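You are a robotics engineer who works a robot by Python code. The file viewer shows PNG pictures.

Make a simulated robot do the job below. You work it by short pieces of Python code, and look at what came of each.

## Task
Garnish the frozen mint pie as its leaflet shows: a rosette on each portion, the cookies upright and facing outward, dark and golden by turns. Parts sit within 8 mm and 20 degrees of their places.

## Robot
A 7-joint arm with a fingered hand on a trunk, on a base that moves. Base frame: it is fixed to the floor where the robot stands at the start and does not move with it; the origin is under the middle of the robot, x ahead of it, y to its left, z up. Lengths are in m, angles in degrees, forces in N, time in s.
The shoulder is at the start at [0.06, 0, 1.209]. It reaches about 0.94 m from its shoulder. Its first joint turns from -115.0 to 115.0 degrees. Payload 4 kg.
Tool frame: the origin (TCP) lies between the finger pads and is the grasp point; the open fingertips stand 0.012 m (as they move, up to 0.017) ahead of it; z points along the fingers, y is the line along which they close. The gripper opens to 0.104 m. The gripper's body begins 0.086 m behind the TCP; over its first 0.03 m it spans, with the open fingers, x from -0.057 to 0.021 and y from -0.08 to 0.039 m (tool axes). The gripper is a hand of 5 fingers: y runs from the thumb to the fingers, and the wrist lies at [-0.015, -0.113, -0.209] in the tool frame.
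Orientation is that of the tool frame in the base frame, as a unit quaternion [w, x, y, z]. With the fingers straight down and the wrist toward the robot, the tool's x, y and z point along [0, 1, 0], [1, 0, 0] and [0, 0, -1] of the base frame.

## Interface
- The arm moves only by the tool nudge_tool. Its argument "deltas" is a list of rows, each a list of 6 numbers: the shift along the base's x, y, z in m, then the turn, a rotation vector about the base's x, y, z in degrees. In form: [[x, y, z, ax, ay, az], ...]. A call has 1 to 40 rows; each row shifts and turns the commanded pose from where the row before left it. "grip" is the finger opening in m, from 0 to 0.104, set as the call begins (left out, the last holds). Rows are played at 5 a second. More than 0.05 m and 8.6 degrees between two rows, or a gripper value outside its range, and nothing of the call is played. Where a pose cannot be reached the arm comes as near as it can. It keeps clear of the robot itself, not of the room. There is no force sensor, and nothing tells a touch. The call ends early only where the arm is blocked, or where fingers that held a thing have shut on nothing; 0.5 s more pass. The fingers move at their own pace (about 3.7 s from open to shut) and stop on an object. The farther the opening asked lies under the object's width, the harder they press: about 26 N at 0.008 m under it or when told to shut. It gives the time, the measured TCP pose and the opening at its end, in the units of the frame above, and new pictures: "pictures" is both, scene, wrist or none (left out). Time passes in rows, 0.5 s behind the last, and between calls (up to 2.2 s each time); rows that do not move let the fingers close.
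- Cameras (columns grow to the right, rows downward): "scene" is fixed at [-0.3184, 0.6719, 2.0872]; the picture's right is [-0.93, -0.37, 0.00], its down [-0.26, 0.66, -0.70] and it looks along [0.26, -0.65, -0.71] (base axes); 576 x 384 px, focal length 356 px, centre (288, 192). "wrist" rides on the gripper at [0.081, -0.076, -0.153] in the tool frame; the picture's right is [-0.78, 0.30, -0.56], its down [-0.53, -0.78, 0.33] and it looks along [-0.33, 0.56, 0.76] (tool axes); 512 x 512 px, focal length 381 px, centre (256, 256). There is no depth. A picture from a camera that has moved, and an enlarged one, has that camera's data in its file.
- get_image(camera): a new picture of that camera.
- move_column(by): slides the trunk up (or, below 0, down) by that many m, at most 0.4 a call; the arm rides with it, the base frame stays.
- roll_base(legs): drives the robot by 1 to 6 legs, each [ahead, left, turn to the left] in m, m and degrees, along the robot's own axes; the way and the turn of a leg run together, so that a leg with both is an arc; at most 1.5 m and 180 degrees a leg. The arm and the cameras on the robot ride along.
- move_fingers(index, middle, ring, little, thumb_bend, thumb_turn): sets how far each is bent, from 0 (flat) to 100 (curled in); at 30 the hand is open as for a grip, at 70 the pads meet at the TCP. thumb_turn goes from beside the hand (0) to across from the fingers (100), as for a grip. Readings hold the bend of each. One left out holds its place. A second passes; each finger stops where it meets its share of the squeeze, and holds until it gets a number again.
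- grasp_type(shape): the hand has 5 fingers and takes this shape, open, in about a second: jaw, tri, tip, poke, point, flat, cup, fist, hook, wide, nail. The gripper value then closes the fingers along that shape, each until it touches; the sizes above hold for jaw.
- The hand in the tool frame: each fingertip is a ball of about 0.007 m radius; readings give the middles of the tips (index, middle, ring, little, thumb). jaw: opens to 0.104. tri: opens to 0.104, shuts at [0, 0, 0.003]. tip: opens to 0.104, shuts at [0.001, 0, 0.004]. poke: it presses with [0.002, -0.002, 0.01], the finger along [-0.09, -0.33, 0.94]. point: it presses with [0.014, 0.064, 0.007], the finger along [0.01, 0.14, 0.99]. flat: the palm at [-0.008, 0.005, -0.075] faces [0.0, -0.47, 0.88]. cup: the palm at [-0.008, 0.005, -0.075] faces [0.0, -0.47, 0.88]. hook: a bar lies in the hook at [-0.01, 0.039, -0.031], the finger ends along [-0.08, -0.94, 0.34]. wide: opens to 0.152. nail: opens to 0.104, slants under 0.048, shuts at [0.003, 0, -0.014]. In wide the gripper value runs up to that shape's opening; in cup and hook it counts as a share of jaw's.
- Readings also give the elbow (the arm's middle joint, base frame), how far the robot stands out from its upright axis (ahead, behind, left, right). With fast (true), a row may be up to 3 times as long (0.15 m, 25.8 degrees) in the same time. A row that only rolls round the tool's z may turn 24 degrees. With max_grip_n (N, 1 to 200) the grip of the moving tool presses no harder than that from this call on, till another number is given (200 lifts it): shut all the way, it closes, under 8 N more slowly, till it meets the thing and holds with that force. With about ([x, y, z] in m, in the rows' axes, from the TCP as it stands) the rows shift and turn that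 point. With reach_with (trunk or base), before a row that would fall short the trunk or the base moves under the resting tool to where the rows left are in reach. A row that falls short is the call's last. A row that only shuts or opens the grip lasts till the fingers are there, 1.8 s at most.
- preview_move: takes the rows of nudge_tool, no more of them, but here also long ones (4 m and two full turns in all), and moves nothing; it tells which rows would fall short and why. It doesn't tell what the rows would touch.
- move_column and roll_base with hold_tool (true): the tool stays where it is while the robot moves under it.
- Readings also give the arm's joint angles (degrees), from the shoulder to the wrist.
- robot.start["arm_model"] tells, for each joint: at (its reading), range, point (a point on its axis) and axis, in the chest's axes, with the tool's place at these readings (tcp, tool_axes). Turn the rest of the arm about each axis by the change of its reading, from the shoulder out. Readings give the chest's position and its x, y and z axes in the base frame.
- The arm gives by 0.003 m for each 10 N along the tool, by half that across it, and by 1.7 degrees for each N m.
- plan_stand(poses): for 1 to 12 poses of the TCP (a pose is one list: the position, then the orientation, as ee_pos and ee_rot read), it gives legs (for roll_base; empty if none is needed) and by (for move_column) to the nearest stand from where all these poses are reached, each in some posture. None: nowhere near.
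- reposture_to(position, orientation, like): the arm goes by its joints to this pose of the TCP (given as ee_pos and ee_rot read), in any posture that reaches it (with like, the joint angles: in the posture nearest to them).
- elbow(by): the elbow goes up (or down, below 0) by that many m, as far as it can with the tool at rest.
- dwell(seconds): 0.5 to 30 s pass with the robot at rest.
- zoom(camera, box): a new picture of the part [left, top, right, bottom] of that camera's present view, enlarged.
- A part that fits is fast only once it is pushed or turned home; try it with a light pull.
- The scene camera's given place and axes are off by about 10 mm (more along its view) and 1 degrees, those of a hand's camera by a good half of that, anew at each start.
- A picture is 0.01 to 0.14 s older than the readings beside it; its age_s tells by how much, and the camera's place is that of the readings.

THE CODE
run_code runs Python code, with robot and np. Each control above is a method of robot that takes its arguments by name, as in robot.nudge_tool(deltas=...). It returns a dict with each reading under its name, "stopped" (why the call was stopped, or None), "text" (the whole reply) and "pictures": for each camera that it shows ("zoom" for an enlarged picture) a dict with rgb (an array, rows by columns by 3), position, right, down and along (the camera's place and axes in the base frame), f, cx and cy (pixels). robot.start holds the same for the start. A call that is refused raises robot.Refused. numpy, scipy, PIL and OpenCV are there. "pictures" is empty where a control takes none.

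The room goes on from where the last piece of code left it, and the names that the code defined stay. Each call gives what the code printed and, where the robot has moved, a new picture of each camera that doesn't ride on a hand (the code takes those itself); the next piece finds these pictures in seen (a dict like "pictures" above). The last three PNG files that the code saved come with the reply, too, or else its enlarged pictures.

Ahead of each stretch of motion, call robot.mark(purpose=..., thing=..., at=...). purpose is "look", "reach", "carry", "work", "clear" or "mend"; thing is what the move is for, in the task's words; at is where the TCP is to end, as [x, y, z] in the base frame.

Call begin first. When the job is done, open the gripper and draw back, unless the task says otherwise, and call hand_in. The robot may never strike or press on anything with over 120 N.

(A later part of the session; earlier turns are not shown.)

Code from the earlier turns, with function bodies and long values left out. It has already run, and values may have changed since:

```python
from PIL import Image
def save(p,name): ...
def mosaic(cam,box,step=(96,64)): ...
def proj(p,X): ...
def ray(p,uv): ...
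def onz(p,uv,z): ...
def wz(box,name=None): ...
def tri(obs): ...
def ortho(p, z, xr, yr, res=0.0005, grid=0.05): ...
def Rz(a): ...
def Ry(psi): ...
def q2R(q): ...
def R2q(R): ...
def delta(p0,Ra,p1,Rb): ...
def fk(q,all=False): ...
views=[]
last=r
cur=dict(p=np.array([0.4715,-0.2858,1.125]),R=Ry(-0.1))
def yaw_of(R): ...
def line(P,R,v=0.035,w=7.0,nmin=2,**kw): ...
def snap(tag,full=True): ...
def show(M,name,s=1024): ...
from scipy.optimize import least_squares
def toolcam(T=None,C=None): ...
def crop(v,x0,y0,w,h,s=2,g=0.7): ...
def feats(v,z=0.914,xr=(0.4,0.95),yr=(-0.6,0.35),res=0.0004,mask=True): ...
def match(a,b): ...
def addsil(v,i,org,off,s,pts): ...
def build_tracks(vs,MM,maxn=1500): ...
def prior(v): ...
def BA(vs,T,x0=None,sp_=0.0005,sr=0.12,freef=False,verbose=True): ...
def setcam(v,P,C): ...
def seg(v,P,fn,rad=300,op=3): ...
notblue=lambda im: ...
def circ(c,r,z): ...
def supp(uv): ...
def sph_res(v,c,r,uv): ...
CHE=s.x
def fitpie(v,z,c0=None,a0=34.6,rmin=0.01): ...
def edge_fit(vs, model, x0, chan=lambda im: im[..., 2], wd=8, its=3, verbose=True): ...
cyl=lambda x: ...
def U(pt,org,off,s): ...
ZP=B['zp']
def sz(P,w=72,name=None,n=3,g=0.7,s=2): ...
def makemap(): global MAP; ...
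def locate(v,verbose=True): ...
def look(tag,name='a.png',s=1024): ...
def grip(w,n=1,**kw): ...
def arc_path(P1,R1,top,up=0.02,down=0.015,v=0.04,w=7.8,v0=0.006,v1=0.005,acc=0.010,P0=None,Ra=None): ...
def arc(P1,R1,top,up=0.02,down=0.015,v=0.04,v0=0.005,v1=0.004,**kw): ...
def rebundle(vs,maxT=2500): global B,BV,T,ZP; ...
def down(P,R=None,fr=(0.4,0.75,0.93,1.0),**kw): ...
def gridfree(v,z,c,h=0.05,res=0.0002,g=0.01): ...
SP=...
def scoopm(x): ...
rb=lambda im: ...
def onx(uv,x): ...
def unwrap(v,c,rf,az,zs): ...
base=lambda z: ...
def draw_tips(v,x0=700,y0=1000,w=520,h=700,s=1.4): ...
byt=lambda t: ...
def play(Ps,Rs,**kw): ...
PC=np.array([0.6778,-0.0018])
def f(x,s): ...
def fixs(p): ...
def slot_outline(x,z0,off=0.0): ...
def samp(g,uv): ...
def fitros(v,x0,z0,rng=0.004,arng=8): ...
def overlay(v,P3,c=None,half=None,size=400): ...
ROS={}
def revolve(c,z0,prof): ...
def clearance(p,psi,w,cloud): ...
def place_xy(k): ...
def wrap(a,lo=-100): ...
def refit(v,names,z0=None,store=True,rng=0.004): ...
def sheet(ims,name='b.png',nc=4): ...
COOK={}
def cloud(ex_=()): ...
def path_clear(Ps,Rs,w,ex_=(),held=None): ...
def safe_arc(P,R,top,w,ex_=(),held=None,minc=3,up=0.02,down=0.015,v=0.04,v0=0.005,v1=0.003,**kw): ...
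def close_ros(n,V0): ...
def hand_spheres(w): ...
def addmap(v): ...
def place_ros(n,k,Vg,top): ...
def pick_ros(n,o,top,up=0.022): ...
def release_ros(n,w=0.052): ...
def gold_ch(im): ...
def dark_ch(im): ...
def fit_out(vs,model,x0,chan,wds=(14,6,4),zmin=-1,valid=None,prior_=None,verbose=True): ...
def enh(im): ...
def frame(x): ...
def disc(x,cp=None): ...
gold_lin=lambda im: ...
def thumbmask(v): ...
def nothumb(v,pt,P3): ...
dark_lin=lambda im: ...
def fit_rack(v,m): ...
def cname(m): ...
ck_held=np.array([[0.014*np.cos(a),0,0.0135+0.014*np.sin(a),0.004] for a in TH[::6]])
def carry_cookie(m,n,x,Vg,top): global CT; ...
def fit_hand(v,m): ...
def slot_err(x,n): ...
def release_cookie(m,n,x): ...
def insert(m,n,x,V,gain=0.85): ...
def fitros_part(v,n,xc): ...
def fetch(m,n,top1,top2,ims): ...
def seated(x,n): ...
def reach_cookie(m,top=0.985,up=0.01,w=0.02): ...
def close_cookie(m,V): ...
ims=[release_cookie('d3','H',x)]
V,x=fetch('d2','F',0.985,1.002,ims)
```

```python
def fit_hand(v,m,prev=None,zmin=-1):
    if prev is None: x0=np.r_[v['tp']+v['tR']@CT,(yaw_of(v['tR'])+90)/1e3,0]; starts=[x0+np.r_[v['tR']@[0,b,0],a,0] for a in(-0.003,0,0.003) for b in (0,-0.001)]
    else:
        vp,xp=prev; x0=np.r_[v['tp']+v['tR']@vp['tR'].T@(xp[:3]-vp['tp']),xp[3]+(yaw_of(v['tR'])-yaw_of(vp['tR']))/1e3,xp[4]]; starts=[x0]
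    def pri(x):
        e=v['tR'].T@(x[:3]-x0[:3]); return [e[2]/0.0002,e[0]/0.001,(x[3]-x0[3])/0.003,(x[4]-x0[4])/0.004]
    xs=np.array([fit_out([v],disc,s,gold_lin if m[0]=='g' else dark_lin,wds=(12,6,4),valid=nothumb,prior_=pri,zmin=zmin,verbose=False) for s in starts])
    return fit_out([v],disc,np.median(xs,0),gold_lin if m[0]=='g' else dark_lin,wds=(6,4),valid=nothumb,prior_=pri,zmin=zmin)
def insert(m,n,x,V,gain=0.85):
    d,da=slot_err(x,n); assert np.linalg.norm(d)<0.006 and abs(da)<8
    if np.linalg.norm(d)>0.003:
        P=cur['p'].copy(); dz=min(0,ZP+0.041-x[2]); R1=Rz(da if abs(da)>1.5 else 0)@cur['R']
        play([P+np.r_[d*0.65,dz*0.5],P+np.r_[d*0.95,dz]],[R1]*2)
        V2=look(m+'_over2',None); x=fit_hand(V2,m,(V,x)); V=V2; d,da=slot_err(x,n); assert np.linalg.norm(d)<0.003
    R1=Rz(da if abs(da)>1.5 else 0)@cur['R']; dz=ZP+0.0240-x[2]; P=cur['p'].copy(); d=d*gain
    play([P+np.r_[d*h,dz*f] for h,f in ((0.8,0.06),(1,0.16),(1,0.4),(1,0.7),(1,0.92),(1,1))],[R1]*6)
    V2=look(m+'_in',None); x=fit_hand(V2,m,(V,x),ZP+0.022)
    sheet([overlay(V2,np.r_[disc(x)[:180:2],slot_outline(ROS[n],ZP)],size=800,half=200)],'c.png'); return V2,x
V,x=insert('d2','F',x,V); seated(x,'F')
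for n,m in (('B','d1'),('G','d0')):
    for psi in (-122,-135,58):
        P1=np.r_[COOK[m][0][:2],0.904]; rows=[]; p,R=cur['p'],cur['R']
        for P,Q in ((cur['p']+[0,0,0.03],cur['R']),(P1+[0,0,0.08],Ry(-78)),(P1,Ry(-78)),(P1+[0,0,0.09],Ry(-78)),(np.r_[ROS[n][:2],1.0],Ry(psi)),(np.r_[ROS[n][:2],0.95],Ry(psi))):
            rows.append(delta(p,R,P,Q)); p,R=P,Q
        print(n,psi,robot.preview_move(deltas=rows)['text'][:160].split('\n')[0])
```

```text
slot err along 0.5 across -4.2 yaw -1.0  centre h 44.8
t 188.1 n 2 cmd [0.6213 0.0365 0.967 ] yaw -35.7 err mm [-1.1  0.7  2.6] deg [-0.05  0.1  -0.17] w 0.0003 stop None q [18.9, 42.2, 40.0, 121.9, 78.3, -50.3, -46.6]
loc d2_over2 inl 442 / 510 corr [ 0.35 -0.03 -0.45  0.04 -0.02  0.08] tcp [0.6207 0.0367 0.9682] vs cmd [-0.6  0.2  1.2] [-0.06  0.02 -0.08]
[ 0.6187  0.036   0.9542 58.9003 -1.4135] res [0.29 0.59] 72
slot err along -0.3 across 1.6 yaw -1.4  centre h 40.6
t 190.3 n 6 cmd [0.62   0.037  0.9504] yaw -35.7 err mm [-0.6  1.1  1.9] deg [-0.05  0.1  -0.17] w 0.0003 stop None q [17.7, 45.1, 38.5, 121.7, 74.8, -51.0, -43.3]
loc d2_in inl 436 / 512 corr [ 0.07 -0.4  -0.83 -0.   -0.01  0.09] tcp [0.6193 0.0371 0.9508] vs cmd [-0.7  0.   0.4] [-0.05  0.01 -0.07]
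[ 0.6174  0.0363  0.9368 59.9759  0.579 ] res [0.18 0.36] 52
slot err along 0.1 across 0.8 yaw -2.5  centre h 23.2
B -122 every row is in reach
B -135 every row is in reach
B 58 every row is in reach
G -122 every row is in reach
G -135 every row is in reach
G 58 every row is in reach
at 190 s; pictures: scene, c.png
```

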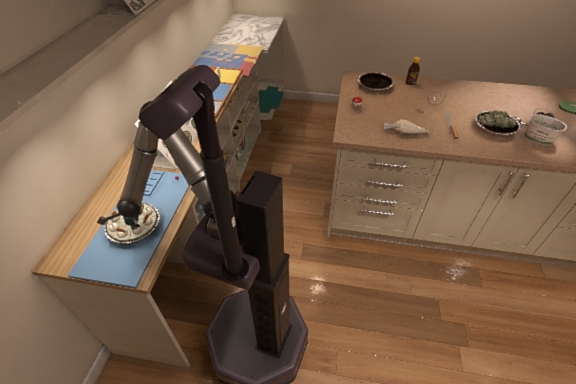

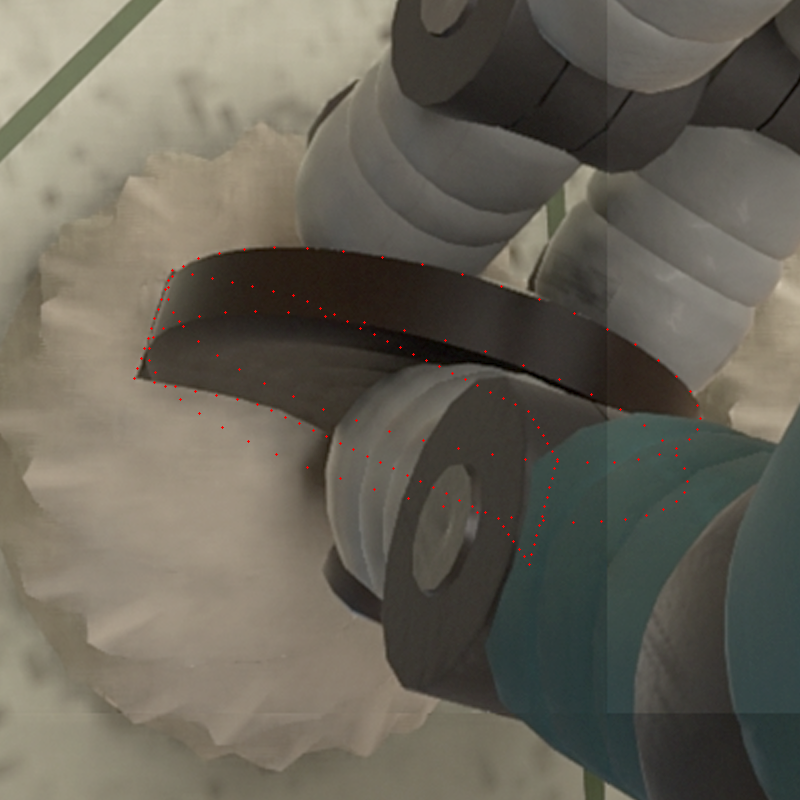

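```python
def carry_cookie(m,n,x,Vg,top):
    global CT
    CT=Vg['tR'].T@(x[:3]-Vg['tp']); CT[1]=-0.0016; dy=x[3]*1e3-yaw_of(Vg['tR'])
    psi=wrap(ROS[n][2]-dy,-150); R=Ry(psi)
    e=ROS[n][:2]-cur['p'][:2]; e/=np.linalg.norm(e)
    P=np.r_[ROS[n][:2]-0.0005*e,ZP+0.0205+0.004+0.018]-R@CT
    robot.mark(purpose='carry',thing=cname(m),at=(P-[0,0,0.019]).tolist())
    safe_arc(P,R,top,0.003,(m,),ck_held,minc=2,up=0.036,down=0.005,v0=0.003,v1=0.003,v=0.038)
    return look(m+'_over')
ims=[release_cookie('d2','F',x)]
V,x=fetch('d1','G',0.987,1.005,ims)
```

```text
t 191.8 n 1 cmd [0.62   0.037  0.9504] yaw -35.7 err mm [-0.8  0.9  1.7] deg [-0.05  0.1  -0.17] w 0.0212 stop None q [17.7, 45.1, 38.4, 121.8, 74.7, -50.9, -43.2]
[[0.008, 0.0164, 0.0034], [-0.0085, 0.0168, 0.0043], [-0.0003, -0.0184, 0.0033]]
loc d2_rel inl 437 / 514 corr [ 0.02 -0.43 -0.78  0.02  0.    0.09] tcp [0.6191 0.0368 0.9506] vs cmd [-0.9 -0.2  0.2] [-0.04  0.03 -0.06]
[ 0.617   0.0363  0.9369 59.7382 -0.3645] res [0.25 0.45] 57
clear [ 5.  5.  9. 18. 25. 20. 21. 26. 52. 67. 56. 35. 17.  8.  6.  3.]
t 195.5 n 16 cmd [ 0.8265 -0.2227  0.9041] yaw -78.0 err mm [ 1.2 -0.1  0.4] deg [ 0.   -0.   -0.07] w 0.0212 stop None q [25.1, 73.4, 29.5, 57.9, 101.7, -59.8, -72.8]
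loc d1_down inl 0 / 0 corr [0. 0. 0. 0. 0. 0.] tcp [ 0.8268 -0.2235  0.904 ] vs cmd [ 0.2 -0.9 -0.1] [-0.07 -0.01 -0.08]
[ 0.8276 -0.2224  0.891  11.0461 -0.3244] res [0.16 0.3 ] 71
grip pt in tool [ 0.001  -0.0009  0.003 ]
t 198.1 n 1 cmd [ 0.8265 -0.2227  0.9041] yaw -78.0 err mm [ 0.7 -0.2  0.5] deg [ 0.01 -0.11 -0.07] w 0.0042 stop None q [25.1, 73.3, 29.5, 58.2, 101.6, -59.7, -72.6]
[[0.0095, 0.0058, 0.0039], [-0.0088, 0.0062, 0.0041], [0.0002, -0.0109, 0.0023]]
loc d1_grip inl 0 / 0 corr [0. 0. 0. 0. 0. 0.] tcp [ 0.8267 -0.2233  0.9043] vs cmd [ 0.1 -0.6  0.2] [-0.05 -0.04 -0.04]
[ 0.8271 -0.2215  0.891  11.3036  3.1037] res [0.13 0.35] 54
grip pt in tool [ 0.0008 -0.0023  0.0033]
clear [ 9. 14. 20. 30. 39. 49. 61. 75. 50. 25. 20. 20. 20. 22. 12.  7.]
t 202.6 n 16 cmd [0.7165 0.0587 0.9694] yaw -122.0 err mm [ 0.3 -0.3  0.3] deg [-0.14 -0.08  0.22] w 0.0036 stop None q [2.4, 65.8, 35.6, 64.4, 128.4, -95.0, -20.2]
loc d1_over inl 577 / 669 corr [-0.89  0.13  0.54  0.04  0.08  0.04] tcp [0.7164 0.0576 0.9704] vs cmd [-0.1 -1.1  1. ] [-0.08 -0.05  0.22]
[  0.7185   0.0598   0.9572 -33.8457  -2.01  ] res [0.15 0.38] 70
slot refit 38 [ 0.9477 -0.0004  0.    ]
slot err along -1.1 across -0.8 yaw 1.2  centre h 43.6
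at 203 s; pictures: scene, a.png, b.png
```

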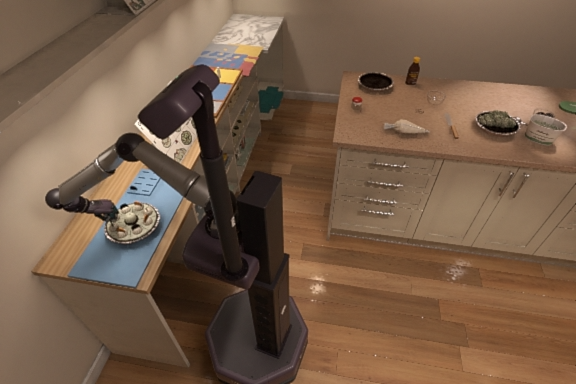

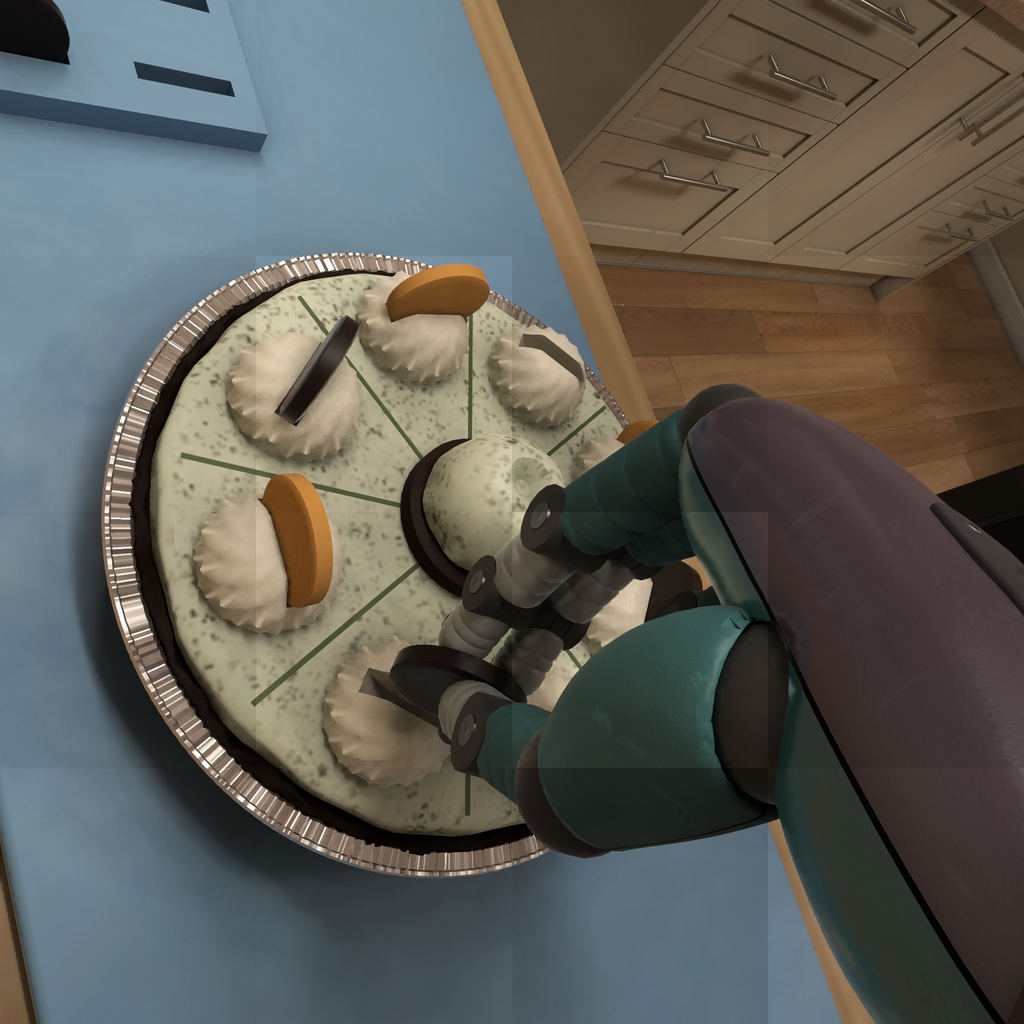

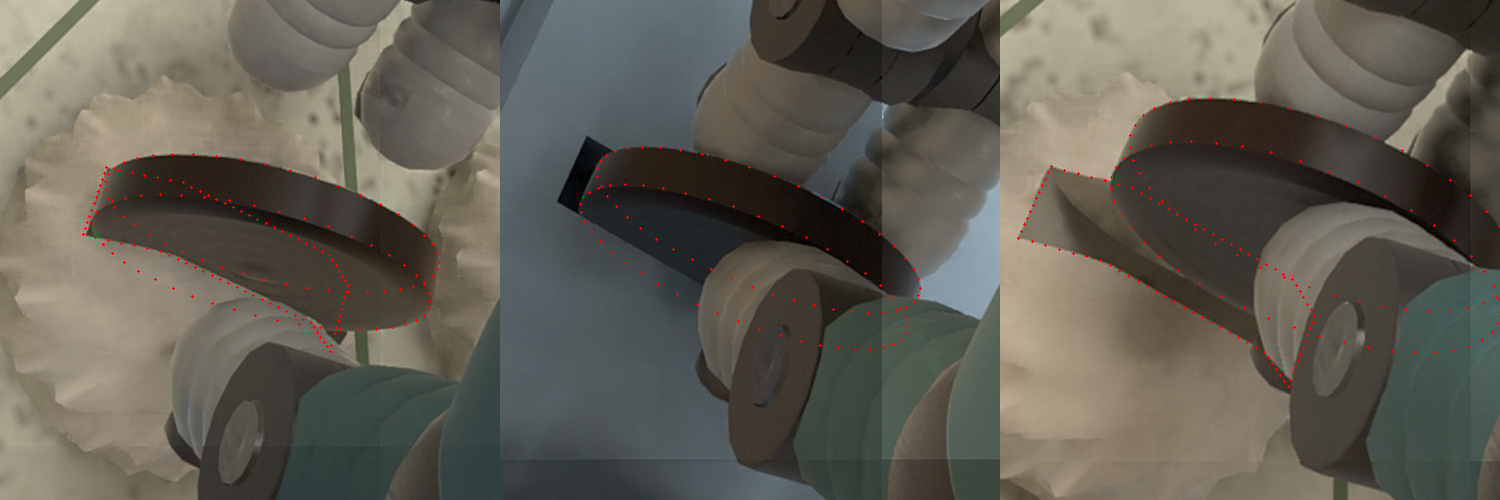

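```python
V,x=insert('d1','G',x,V,gain=0.7); seated(x,'G')
ims=[release_cookie('d1','G',x)]
V,x=fetch('d0','B',0.988,1.005,ims)
```

```text
slot err along -1.1 across -0.8 yaw 1.2  centre h 43.6
t 204.1 n 6 cmd [0.7156 0.0587 0.9498] yaw -122.0 err mm [0.2 0.  0.4] deg [-0.25 -0.05  0.22] w 0.0036 stop None q [2.1, 67.8, 35.2, 64.1, 127.8, -93.5, -19.4]
loc d1_in inl 496 / 572 corr [-0.78  0.29  0.35  0.11  0.03  0.03] tcp [0.7154 0.0588 0.9509] vs cmd [-0.2  0.1  1.1] [-0.1  -0.03  0.21]
[  0.7175   0.061    0.9377 -33.6957  -1.7847] res [0.1 0.2] 48
slot err along 0.4 across -1.1 yaw 1.0  centre h 24.1
t 205.6 n 1 cmd [0.7156 0.0587 0.9498] yaw -122.0 err mm [1.2 0.  0.9] deg [-0.14 -0.08  0.22] w 0.0212 stop None q [2.1, 67.9, 35.2, 64.1, 127.8, -93.5, -19.4]
[[0.0081, 0.0173, 0.0039], [-0.0092, 0.0165, 0.0037], [-0.0006, -0.018, 0.0019]]
loc d1_rel inl 482 / 556 corr [-1.08  0.16 -0.3   0.07  0.05  0.02] tcp [0.7157 0.0586 0.9502] vs cmd [ 0.1 -0.1  0.4] [-0.07 -0.04  0.21]
[  0.7173   0.0611   0.9369 -32.5522   0.314 ] res [0.11 0.28] 56
clear [ 4.  5. 11. 22. 20. 22. 33. 57. 57. 36. 17.  9.  7.  7.]
t 209.4 n 14 cmd [ 0.8183 -0.1815  0.9041] yaw -78.0 err mm [-0.4 -0.8  0.3] deg [0.09 0.24 0.06] w 0.0212 stop None q [22.9, 71.9, 30.6, 62.5, 100.4, -61.7, -67.7]
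loc d0_down inl 0 / 0 corr [0. 0. 0. 0. 0. 0.] tcp [ 0.8177 -0.1823  0.9037] vs cmd [-0.6 -0.8 -0.4] [0.09 0.18 0.1 ]
[ 0.8182 -0.181   0.891  11.0044 -0.2548] res [0.08 0.32] 67
grip pt in tool [ 0.0008 -0.001   0.0027]
t 211.3 n 1 cmd [ 0.8183 -0.1815  0.9041] yaw -78.0 err mm [-0.5 -0.7  0.5] deg [0.09 0.24 0.17] w 0.0016 stop None q [22.9, 71.8, 30.6, 62.6, 100.4, -61.7, -67.5]
[[0.0089, 0.0056, 0.0048], [-0.0095, 0.0062, 0.003], [0.0001, -0.0106, 0.0023]]
loc d0_grip inl 0 / 0 corr [0. 0. 0. 0. 0. 0.] tcp [ 0.8177 -0.1822  0.9039] vs cmd [-0.6 -0.7 -0.2] [0.07 0.17 0.13]
[ 0.8178 -0.1804  0.891  12.7708  5.5042] res [0.3  0.47] 54
grip pt in tool [ 0.0004 -0.0027  0.0029]
clear [61. 62. 65. 72. 84. 89. 70. 41. 23. 22. 23. 12.  7.]
t 214.4 n 13 cmd [ 0.6373 -0.0646  0.969 ] yaw -122.2 err mm [-1.1  2.3 -0.3] deg [ 0.11 -0.03  0.09] w 0.0003 stop None q [18.9, 53.7, 33.8, 90.7, 126.2, -81.3, -20.1]
loc d0_over inl 327 / 418 corr [-0.41 -0.22  0.12  0.04 -0.01  0.02] tcp [ 0.6356 -0.0635  0.969 ] vs cmd [-1.8  1.1 -0. ] [ 0.16 -0.05  0.09]
[  0.638   -0.0619   0.956  -28.0027  -0.2231] res [0.19 0.28] 69
slot refit 37 [ 0.9405 -0.0004 -0.0002]
slot err along 0.6 across -1.5 yaw -3.6  centre h 42.4
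at 214 s; pictures: scene, c.png, a.png, b.png
```

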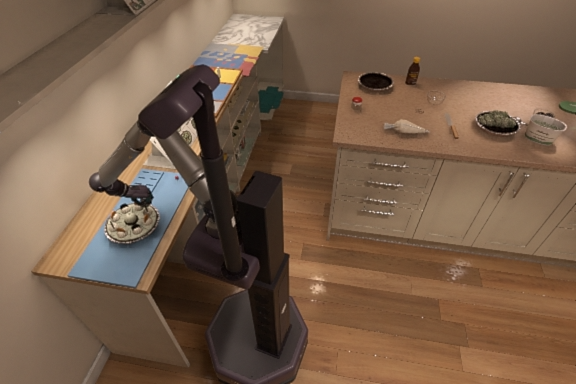

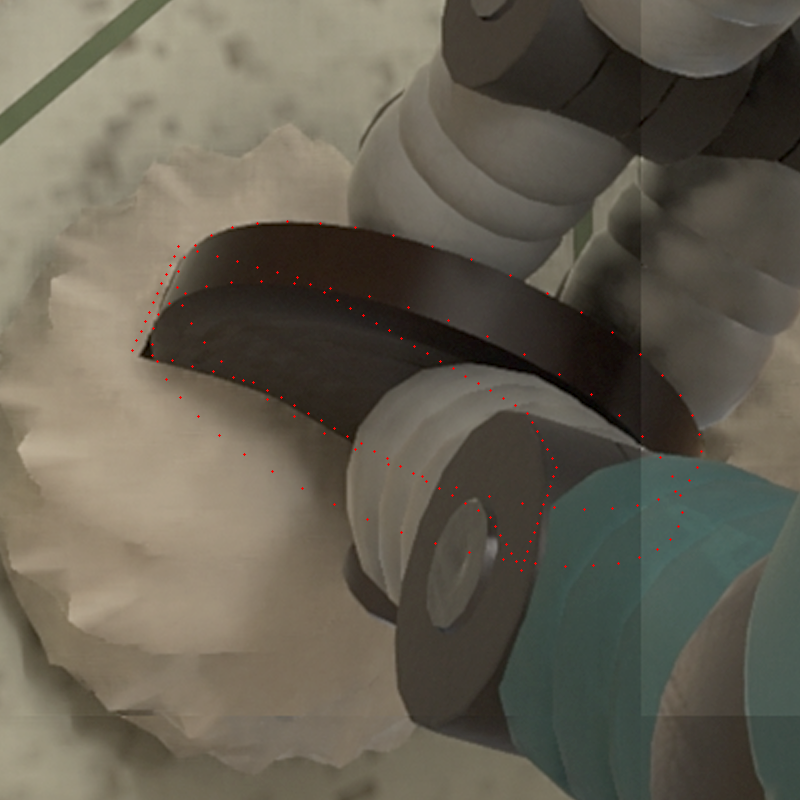

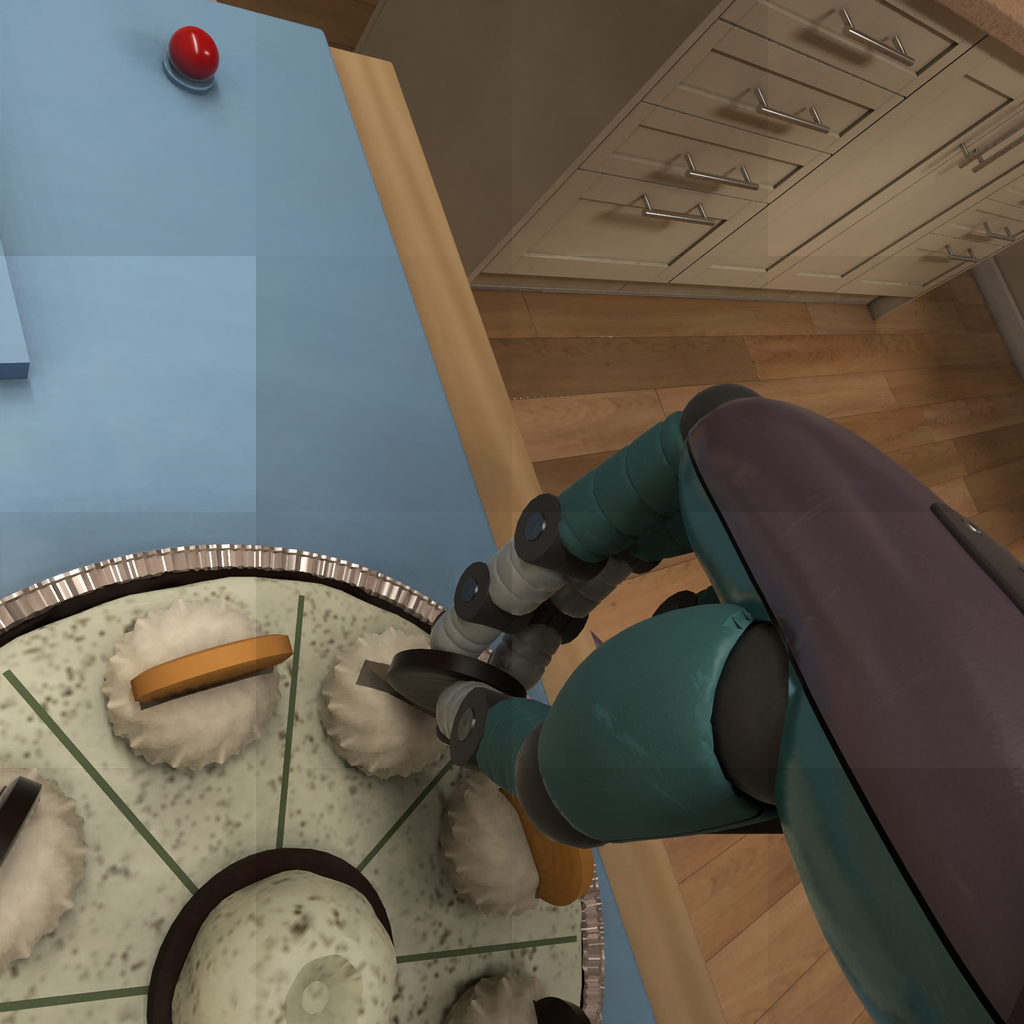

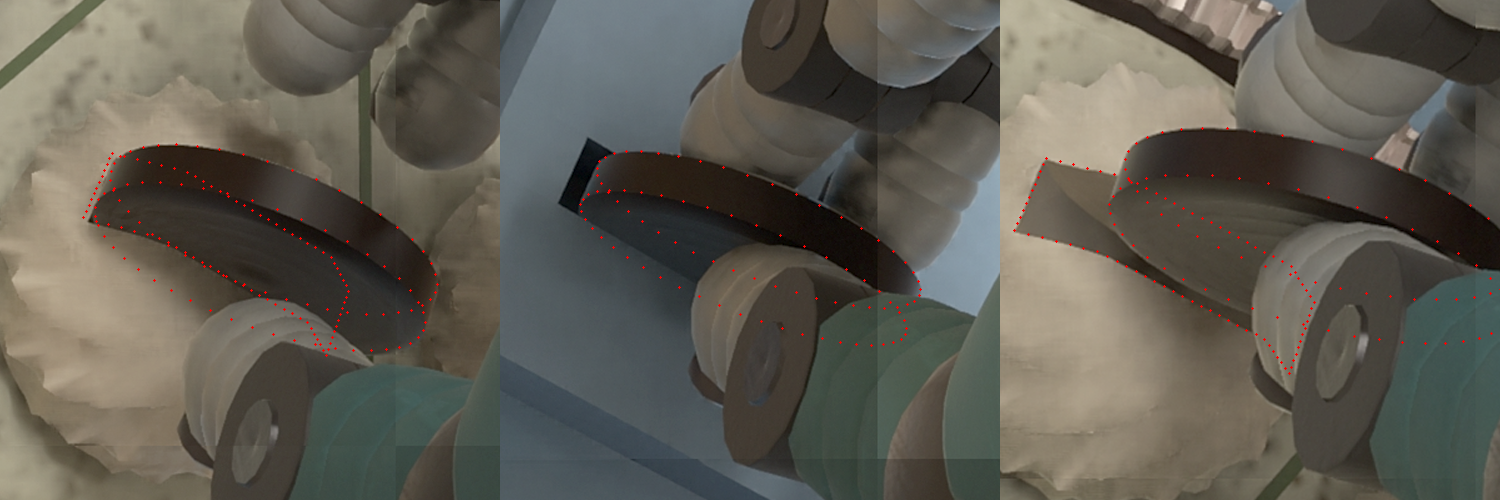

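```python
V,x=insert('d0','B',x,V,gain=0.75); seated(x,'B')
robot.mark(purpose='clear',thing='dark cookie',at=(cur['p']+[0,0,0.03]).tolist())
grip(0.03); V=look('d0_rel','a.png')
x=fit_out([V],disc,np.r_[x[:2],ZP+0.0233,x[3:]],dark_lin,wds=(14,6,4),zmin=ZP+0.022,valid=nothumb,prior_=lambda y:[(y[2]-ZP-0.0233)/0.0001,(y[3]-x[3])/0.003,y[4]/0.004]); COOK['d0']=(x[:3].copy(),x[3]*1e3)
DF,r_=tri([(byt('C_set'),(782,720)),(byt('H_set'),(638,1874)),(byt('g3_over'),(626,1974)),(byt('d3_over'),(680,1974)),(byt('d0_over'),(630,1994)),(byt('g0_over'),(640,2016))]); print('floor',DF,r_)
DR,r_=tri([(byt('C_set'),(802,697)),(byt('B_set'),(798,720)),(byt('D_set'),(796,737)),(byt('H_set'),(658,1884))]); print('rim',DR,r_)
obs=[(v,seg(v,CHE[:3],lambda im:im[...,0]>1.3*im[...,2])) for v in (views[1],byt('g3_over'),byt('d0_over'),byt('g3_down'),byt('wafer_down'))]
s=least_squares(lambda x:np.concatenate([sph_res(v,x[:3],x[3],u) for v,u in obs]),CHE,x_scale=1e-3,loss='soft_l1'); print('cherry',s.x,s.fun.std()); CHE=s.x
Image.fromarray(np.hstack([gridfree(byt(t),DR[2],PC,0.02,0.0001)[:400] for t in ('C_set','D_set','H_set')])).save('b.png')
```

```text
slot err along 0.6 across -1.5 yaw -3.6  centre h 42.4
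t 215.9 n 6 cmd [ 0.6371 -0.0658  0.9505] yaw -125.8 err mm [ 1.1 -1.   1.6] deg [ 0.18 -0.18 -0.05] w 0.0004 stop None q [18.6, 56.3, 32.8, 88.7, 127.1, -81.1, -17.7]
loc d0_in inl 275 / 370 corr [-1.05  0.49  0.51  0.01  0.07 -0.01] tcp [ 0.6362 -0.066   0.952 ] vs cmd [-0.9 -0.1  1.5] [ 0.14 -0.08 -0.08]
[  0.6387  -0.0646   0.9391 -34.8994  -1.0566] res [0.1 0.2] 56
slot err along -1.4 across 0.2 yaw 3.3  centre h 25.5
t 217.5 n 1 cmd [ 0.6371 -0.0658  0.9505] yaw -125.8 err mm [ 1.2 -0.3  0.8] deg [ 0.18 -0.18 -0.05] w 0.0288 stop None q [18.6, 56.4, 32.8, 88.7, 127.1, -81.1, -17.7]
[[0.0097, 0.0217, 0.0043], [-0.0082, 0.0224, 0.0042], [-0.0002, -0.0226, 0.0035]]
loc d0_rel inl 249 / 325 corr [-2.15  0.81  0.28  0.01  0.1   0.03] tcp [ 0.6364 -0.0659  0.9513] vs cmd [-0.7 -0.1  0.8] [ 0.15 -0.06 -0.04]
[  0.6379  -0.064    0.9369 -34.4057   0.1124] res [0.19 0.27] 56
floor [ 0.6783 -0.0018  0.9471] [0.0002 0.0002 0.0002 0.0001 0.0002 0.0003]
rim [ 0.6781 -0.0017  0.9526] [0.0002 0.0001 0.0001 0.0002]
cherry [ 0.6734 -0.328   0.8831  0.009 ] 0.23313295120988597
at 218 s; pictures: scene, c.png, a.png, b.png
```

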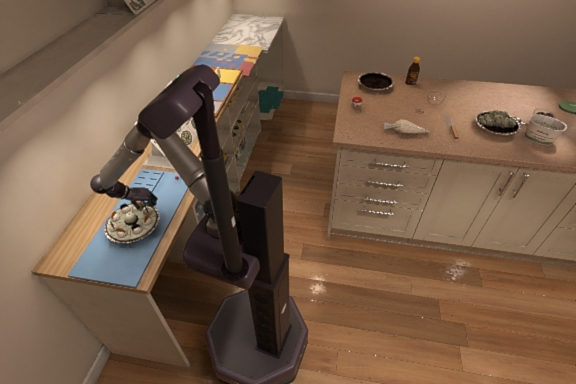

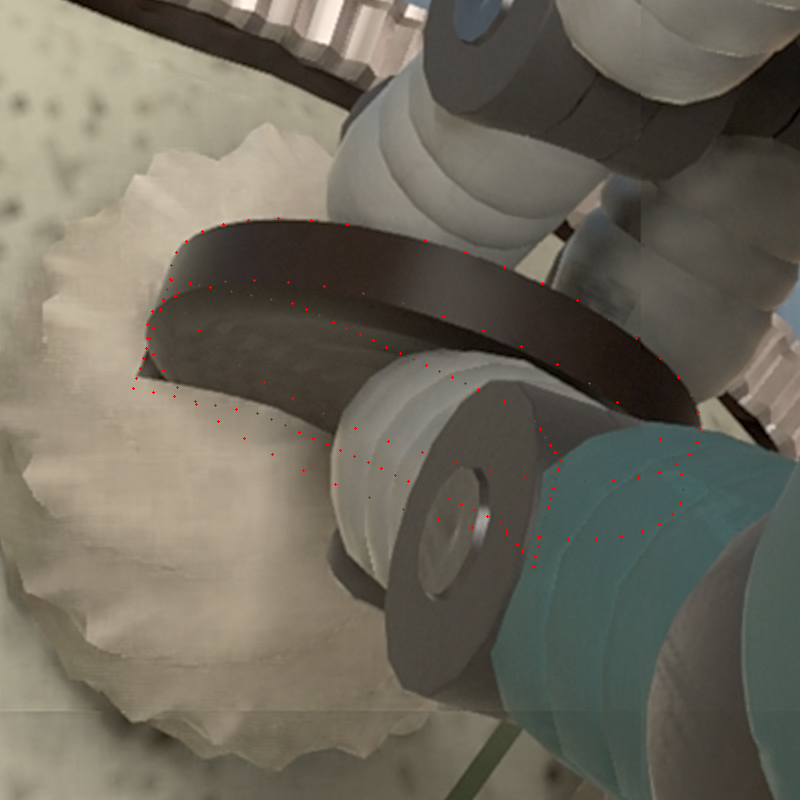

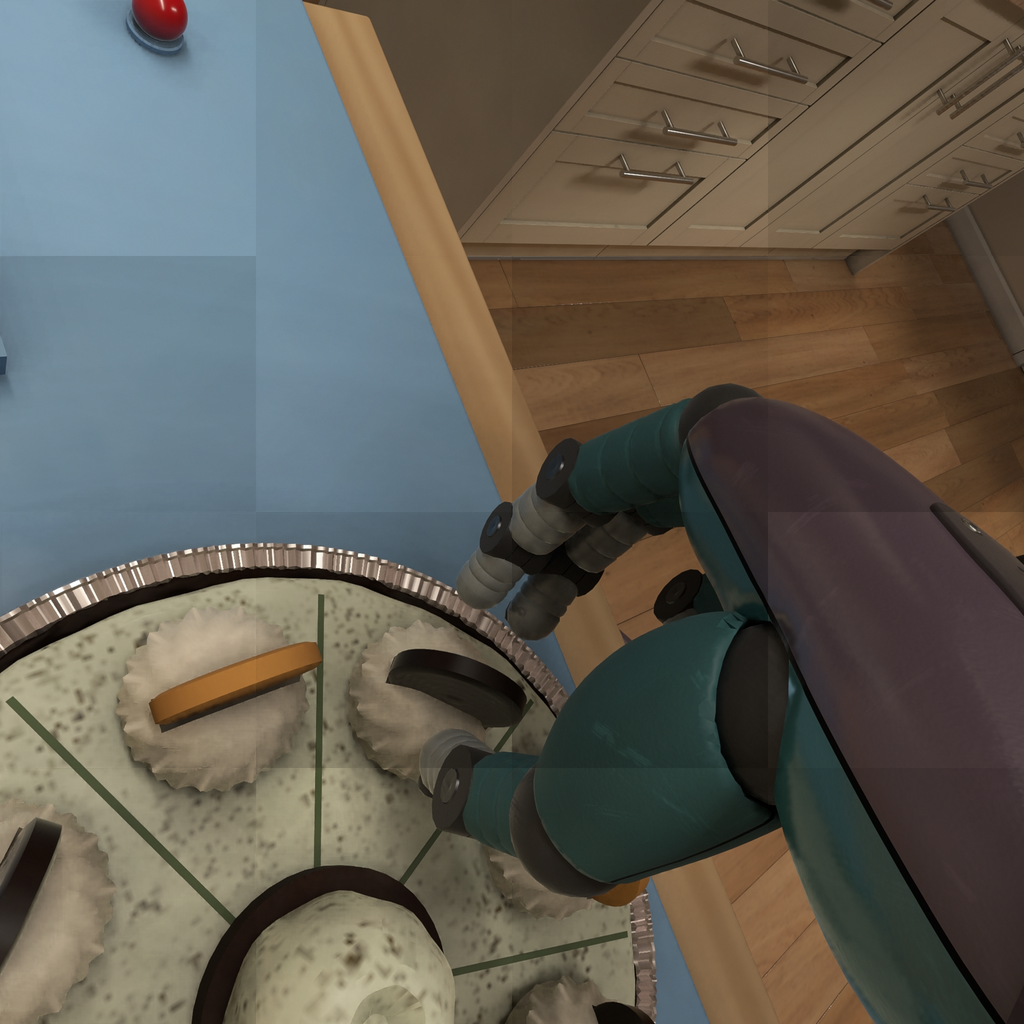

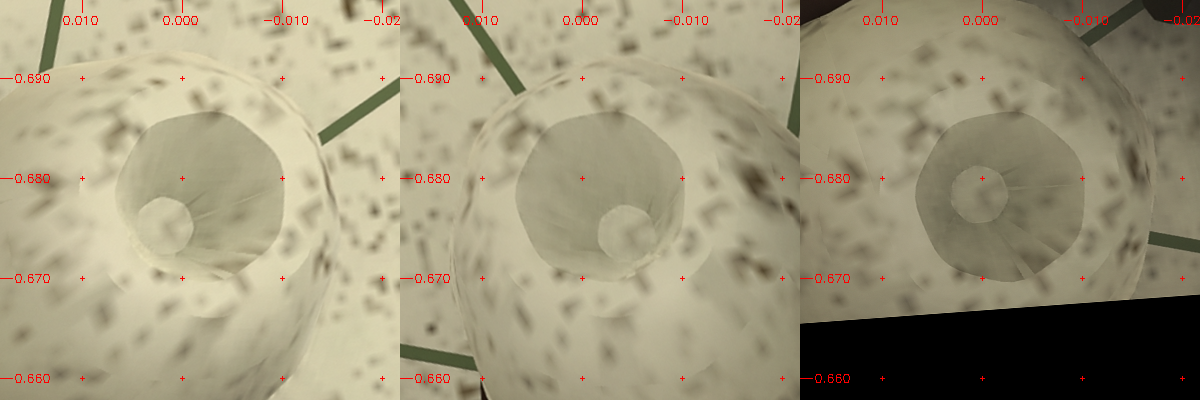

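```python
Rc=Ry(-90); P=CHE[:3]-Rc@[0,0.001,0.0032]-[0.0003,-0.0008,0]
robot.mark(purpose='reach',thing='cherry',at=P.tolist())
safe_arc(P,Rc,0.982,0.029,(),None,minc=2,up=0.018,down=0.024,v0=0.007,v1=0.003)
V=look('cherry_down')
def fit_cherry(v,c0):
    return fit_out([v],lambda x:x[:3]+0.009*SP,c0,lambda im:im[...,1]-im[...,0],wds=(24,10,4),valid=nothumb,prior_=lambda x:[(x[2]-c0[2])/0.0002])
c=fit_cherry(V,CHE[:3]); print(V['tR'].T@(c-V['tp']),last['fingertips'])
sheet([overlay(V,(c+0.009*SP)[::13],size=700,half=200)])
```

```text
clear [10. 10. 11. 18. 39. 67. 88. 84. 63. 39. 20. 10.  6.  6.]
t 221.0 n 14 cmd [ 0.6731 -0.3262  0.8863] yaw -90.0 err mm [ 1.7 -0.2  1.8] deg [-0.11 -0.11 -0.  ] w 0.0288 stop None q [40.5, 63.7, 23.5, 83.2, 95.7, -51.1, -55.7]
loc cherry_down inl 0 / 0 corr [0. 0. 0. 0. 0. 0.] tcp [ 0.6743 -0.3277  0.8873] vs cmd [ 1.2 -1.5  1. ] [-0.12 -0.11 -0.03]
[ 0.6745 -0.3275  0.8834] res [1.08 1.23] 121
[ 0.0002 -0.0002  0.0039] [[0.0097, 0.0217, 0.0043], [-0.0082, 0.0224, 0.0042], [-0.0249, -0.0065, -0.0557], [-0.0356, -0.0085, -0.0624], [-0.0002, -0.0226, 0.0035]]
at 221 s; pictures: scene, a.png, b.png
```

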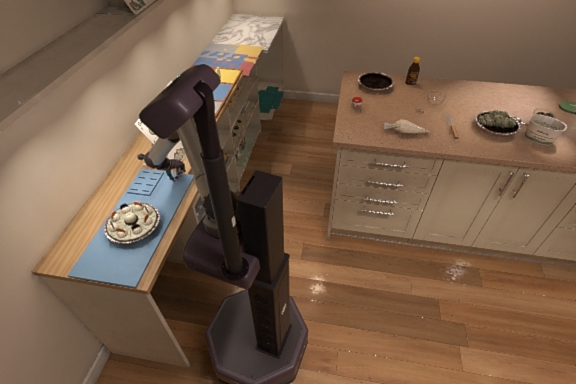

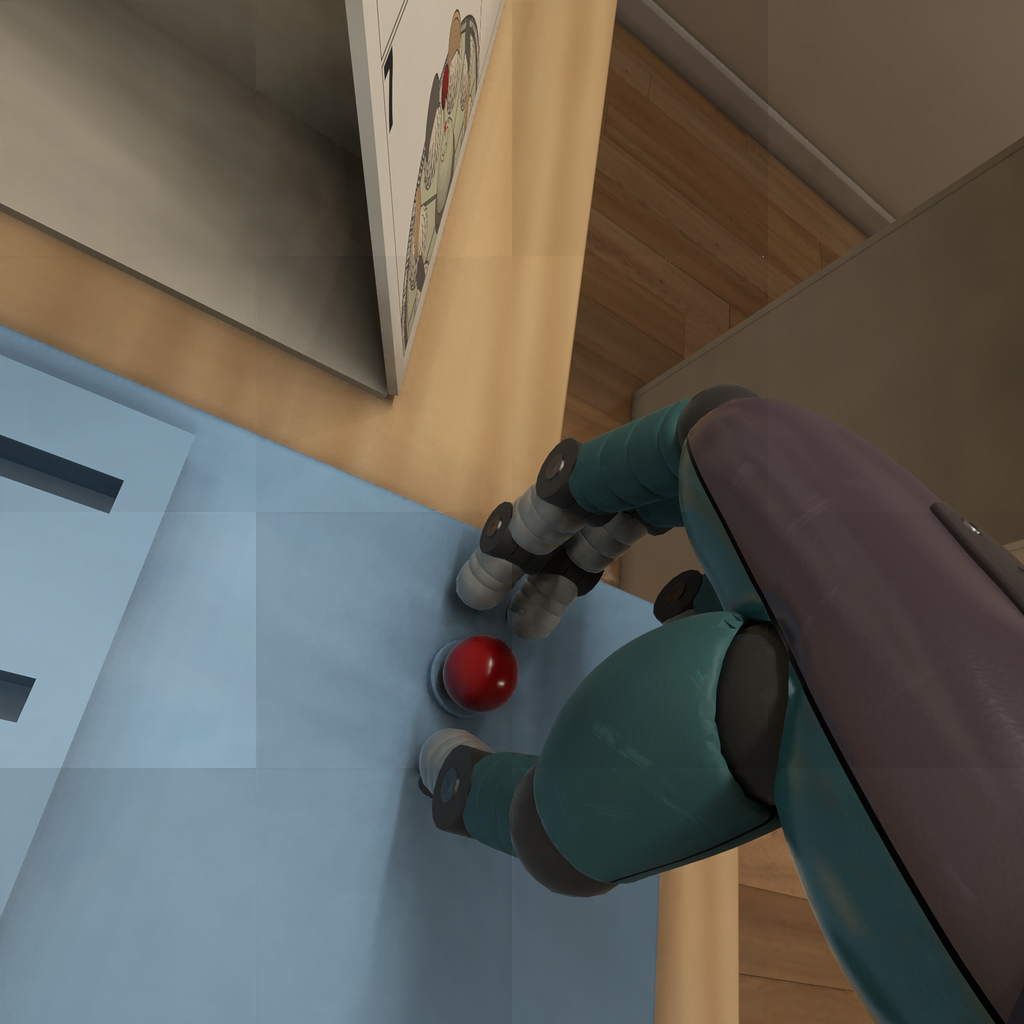

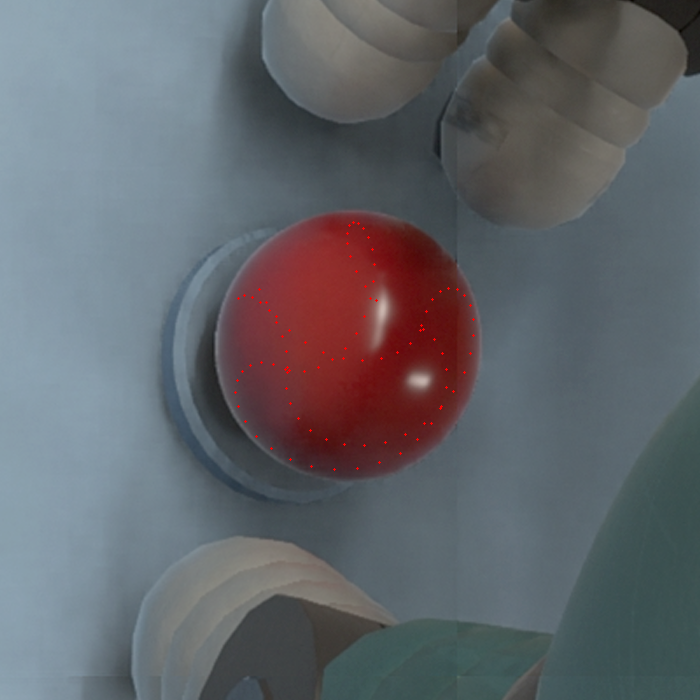

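```python
def fit_cherry(v,c0):
    return fit_out([v],lambda x:x[:3]+x[3]*SP,np.r_[c0,0.0093],lambda im:im[...,1]-im[...,0],wds=(24,10,4),valid=nothumb,prior_=lambda x:[(x[2]-c0[2])/0.0001])[:3]
play([cur['p']+[0,0.0004,-0.0012]]*5,[cur['R']]*5,grip=0.004,max_grip_n=6); print(last['fingertips'],last['bend'])
Vg=look('cherry_grip',None); c=fit_cherry(Vg,c); CT=Vg['tR'].T@(c-Vg['tp']); print(CT)
Image.fromarray(draw_tips(Vg)).save('a.png')
```

```text
t 222.5 n 5 cmd [ 0.6731 -0.3258  0.8851] yaw -90.0 err mm [ 1.4 -0.7  0.9] deg [-0.  0. -0.] w 0.0113 stop None q [40.4, 63.8, 23.4, 83.2, 95.6, -51.1, -55.5]
[[0.0088, 0.0118, 0.0037], [-0.0083, 0.0132, 0.0042], [-0.0256, -0.0074, -0.0604], [-0.0366, -0.0083, -0.0669], [-0.0004, -0.0145, 0.0032]] [67.0, 65.0, 99.0, 100.0, 65.0, 100.0]
loc cherry_grip inl 0 / 0 corr [0. 0. 0. 0. 0. 0.] tcp [ 0.6744 -0.3266  0.8852] vs cmd [ 1.3 -0.8  0.1] [-0.06 -0.01  0.06]
[ 0.6736 -0.3268  0.8834  9.3404] res [0.47 0.98] 92
[-0.0008  0.0002  0.0018]
at 223 s; pictures: scene, a.png
```

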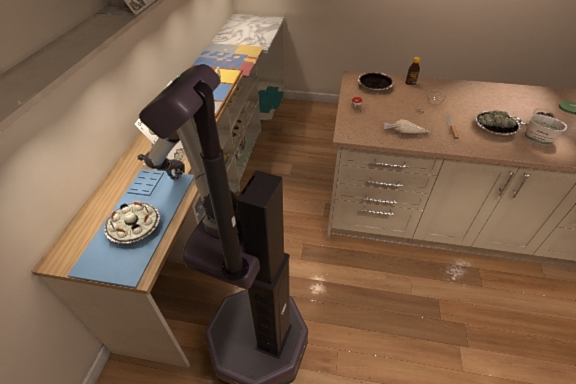

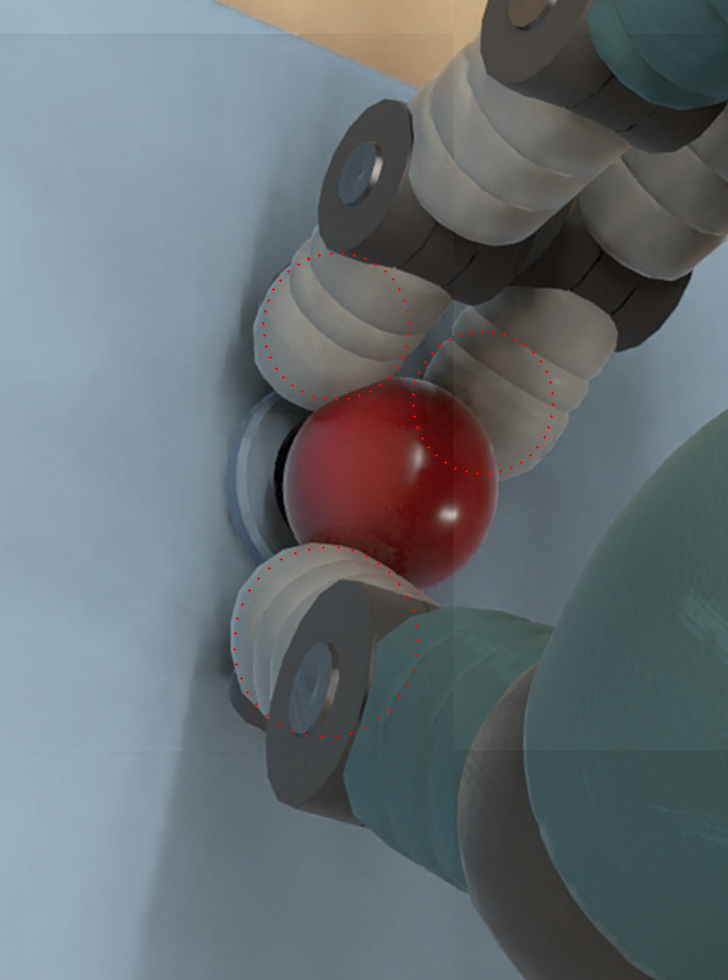

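```python
CHE0=CHE.copy(); CHE=np.array([0.3,-1,0.5,0.009])
Rc=Ry(-65); P=np.r_[DR[:2]-[0,0.0005],0.967]-Rc@CT
robot.mark(purpose='carry',thing='cherry',at=(P-[0,0,0.0075]).tolist())
safe_arc(P,Rc,0.99,0.012,(),np.array([[0,0,0.002,0.009]]),minc=2,up=0.02,down=0.005,v0=0.003,v1=0.003,v=0.035)
V=look('cherry_over'); c=fit_cherry(V,V['tp']+V['tR']@CT); print(c-DR,V['tR'].T@(c-V['tp']))
Image.fromarray(np.hstack([draw_tips(Vg),draw_tips(V)])).save('b.png')
```

```text
clear [ 69.  70.  71.  78.  91. 106. 110.  96.  74.  46.  27.  23.  24.  20.  12.   7.]
t 226.2 n 16 cmd [ 0.6787 -0.0017  0.9688] yaw -65.0 err mm [-0.4  1.5  2.4] deg [-0.05  0.22  0.07] w 0.0115 stop None q [15.4, 48.8, 36.7, 103.2, 98.6, -62.9, -45.8]
loc cherry_over inl 494 / 601 corr [-0.02 -0.08  0.09  0.05 -0.02  0.03] tcp [ 0.6779 -0.001   0.9711] vs cmd [-0.8  0.6  2.3] [-0.08  0.19  0.07]
[ 0.6774 -0.0015  0.9693  9.4937] res [0.34 0.9 ] 90
[-0.0007  0.0002  0.0167] [-0.0007  0.0002  0.0018]
at 226 s; pictures: scene, a.png, b.png
```

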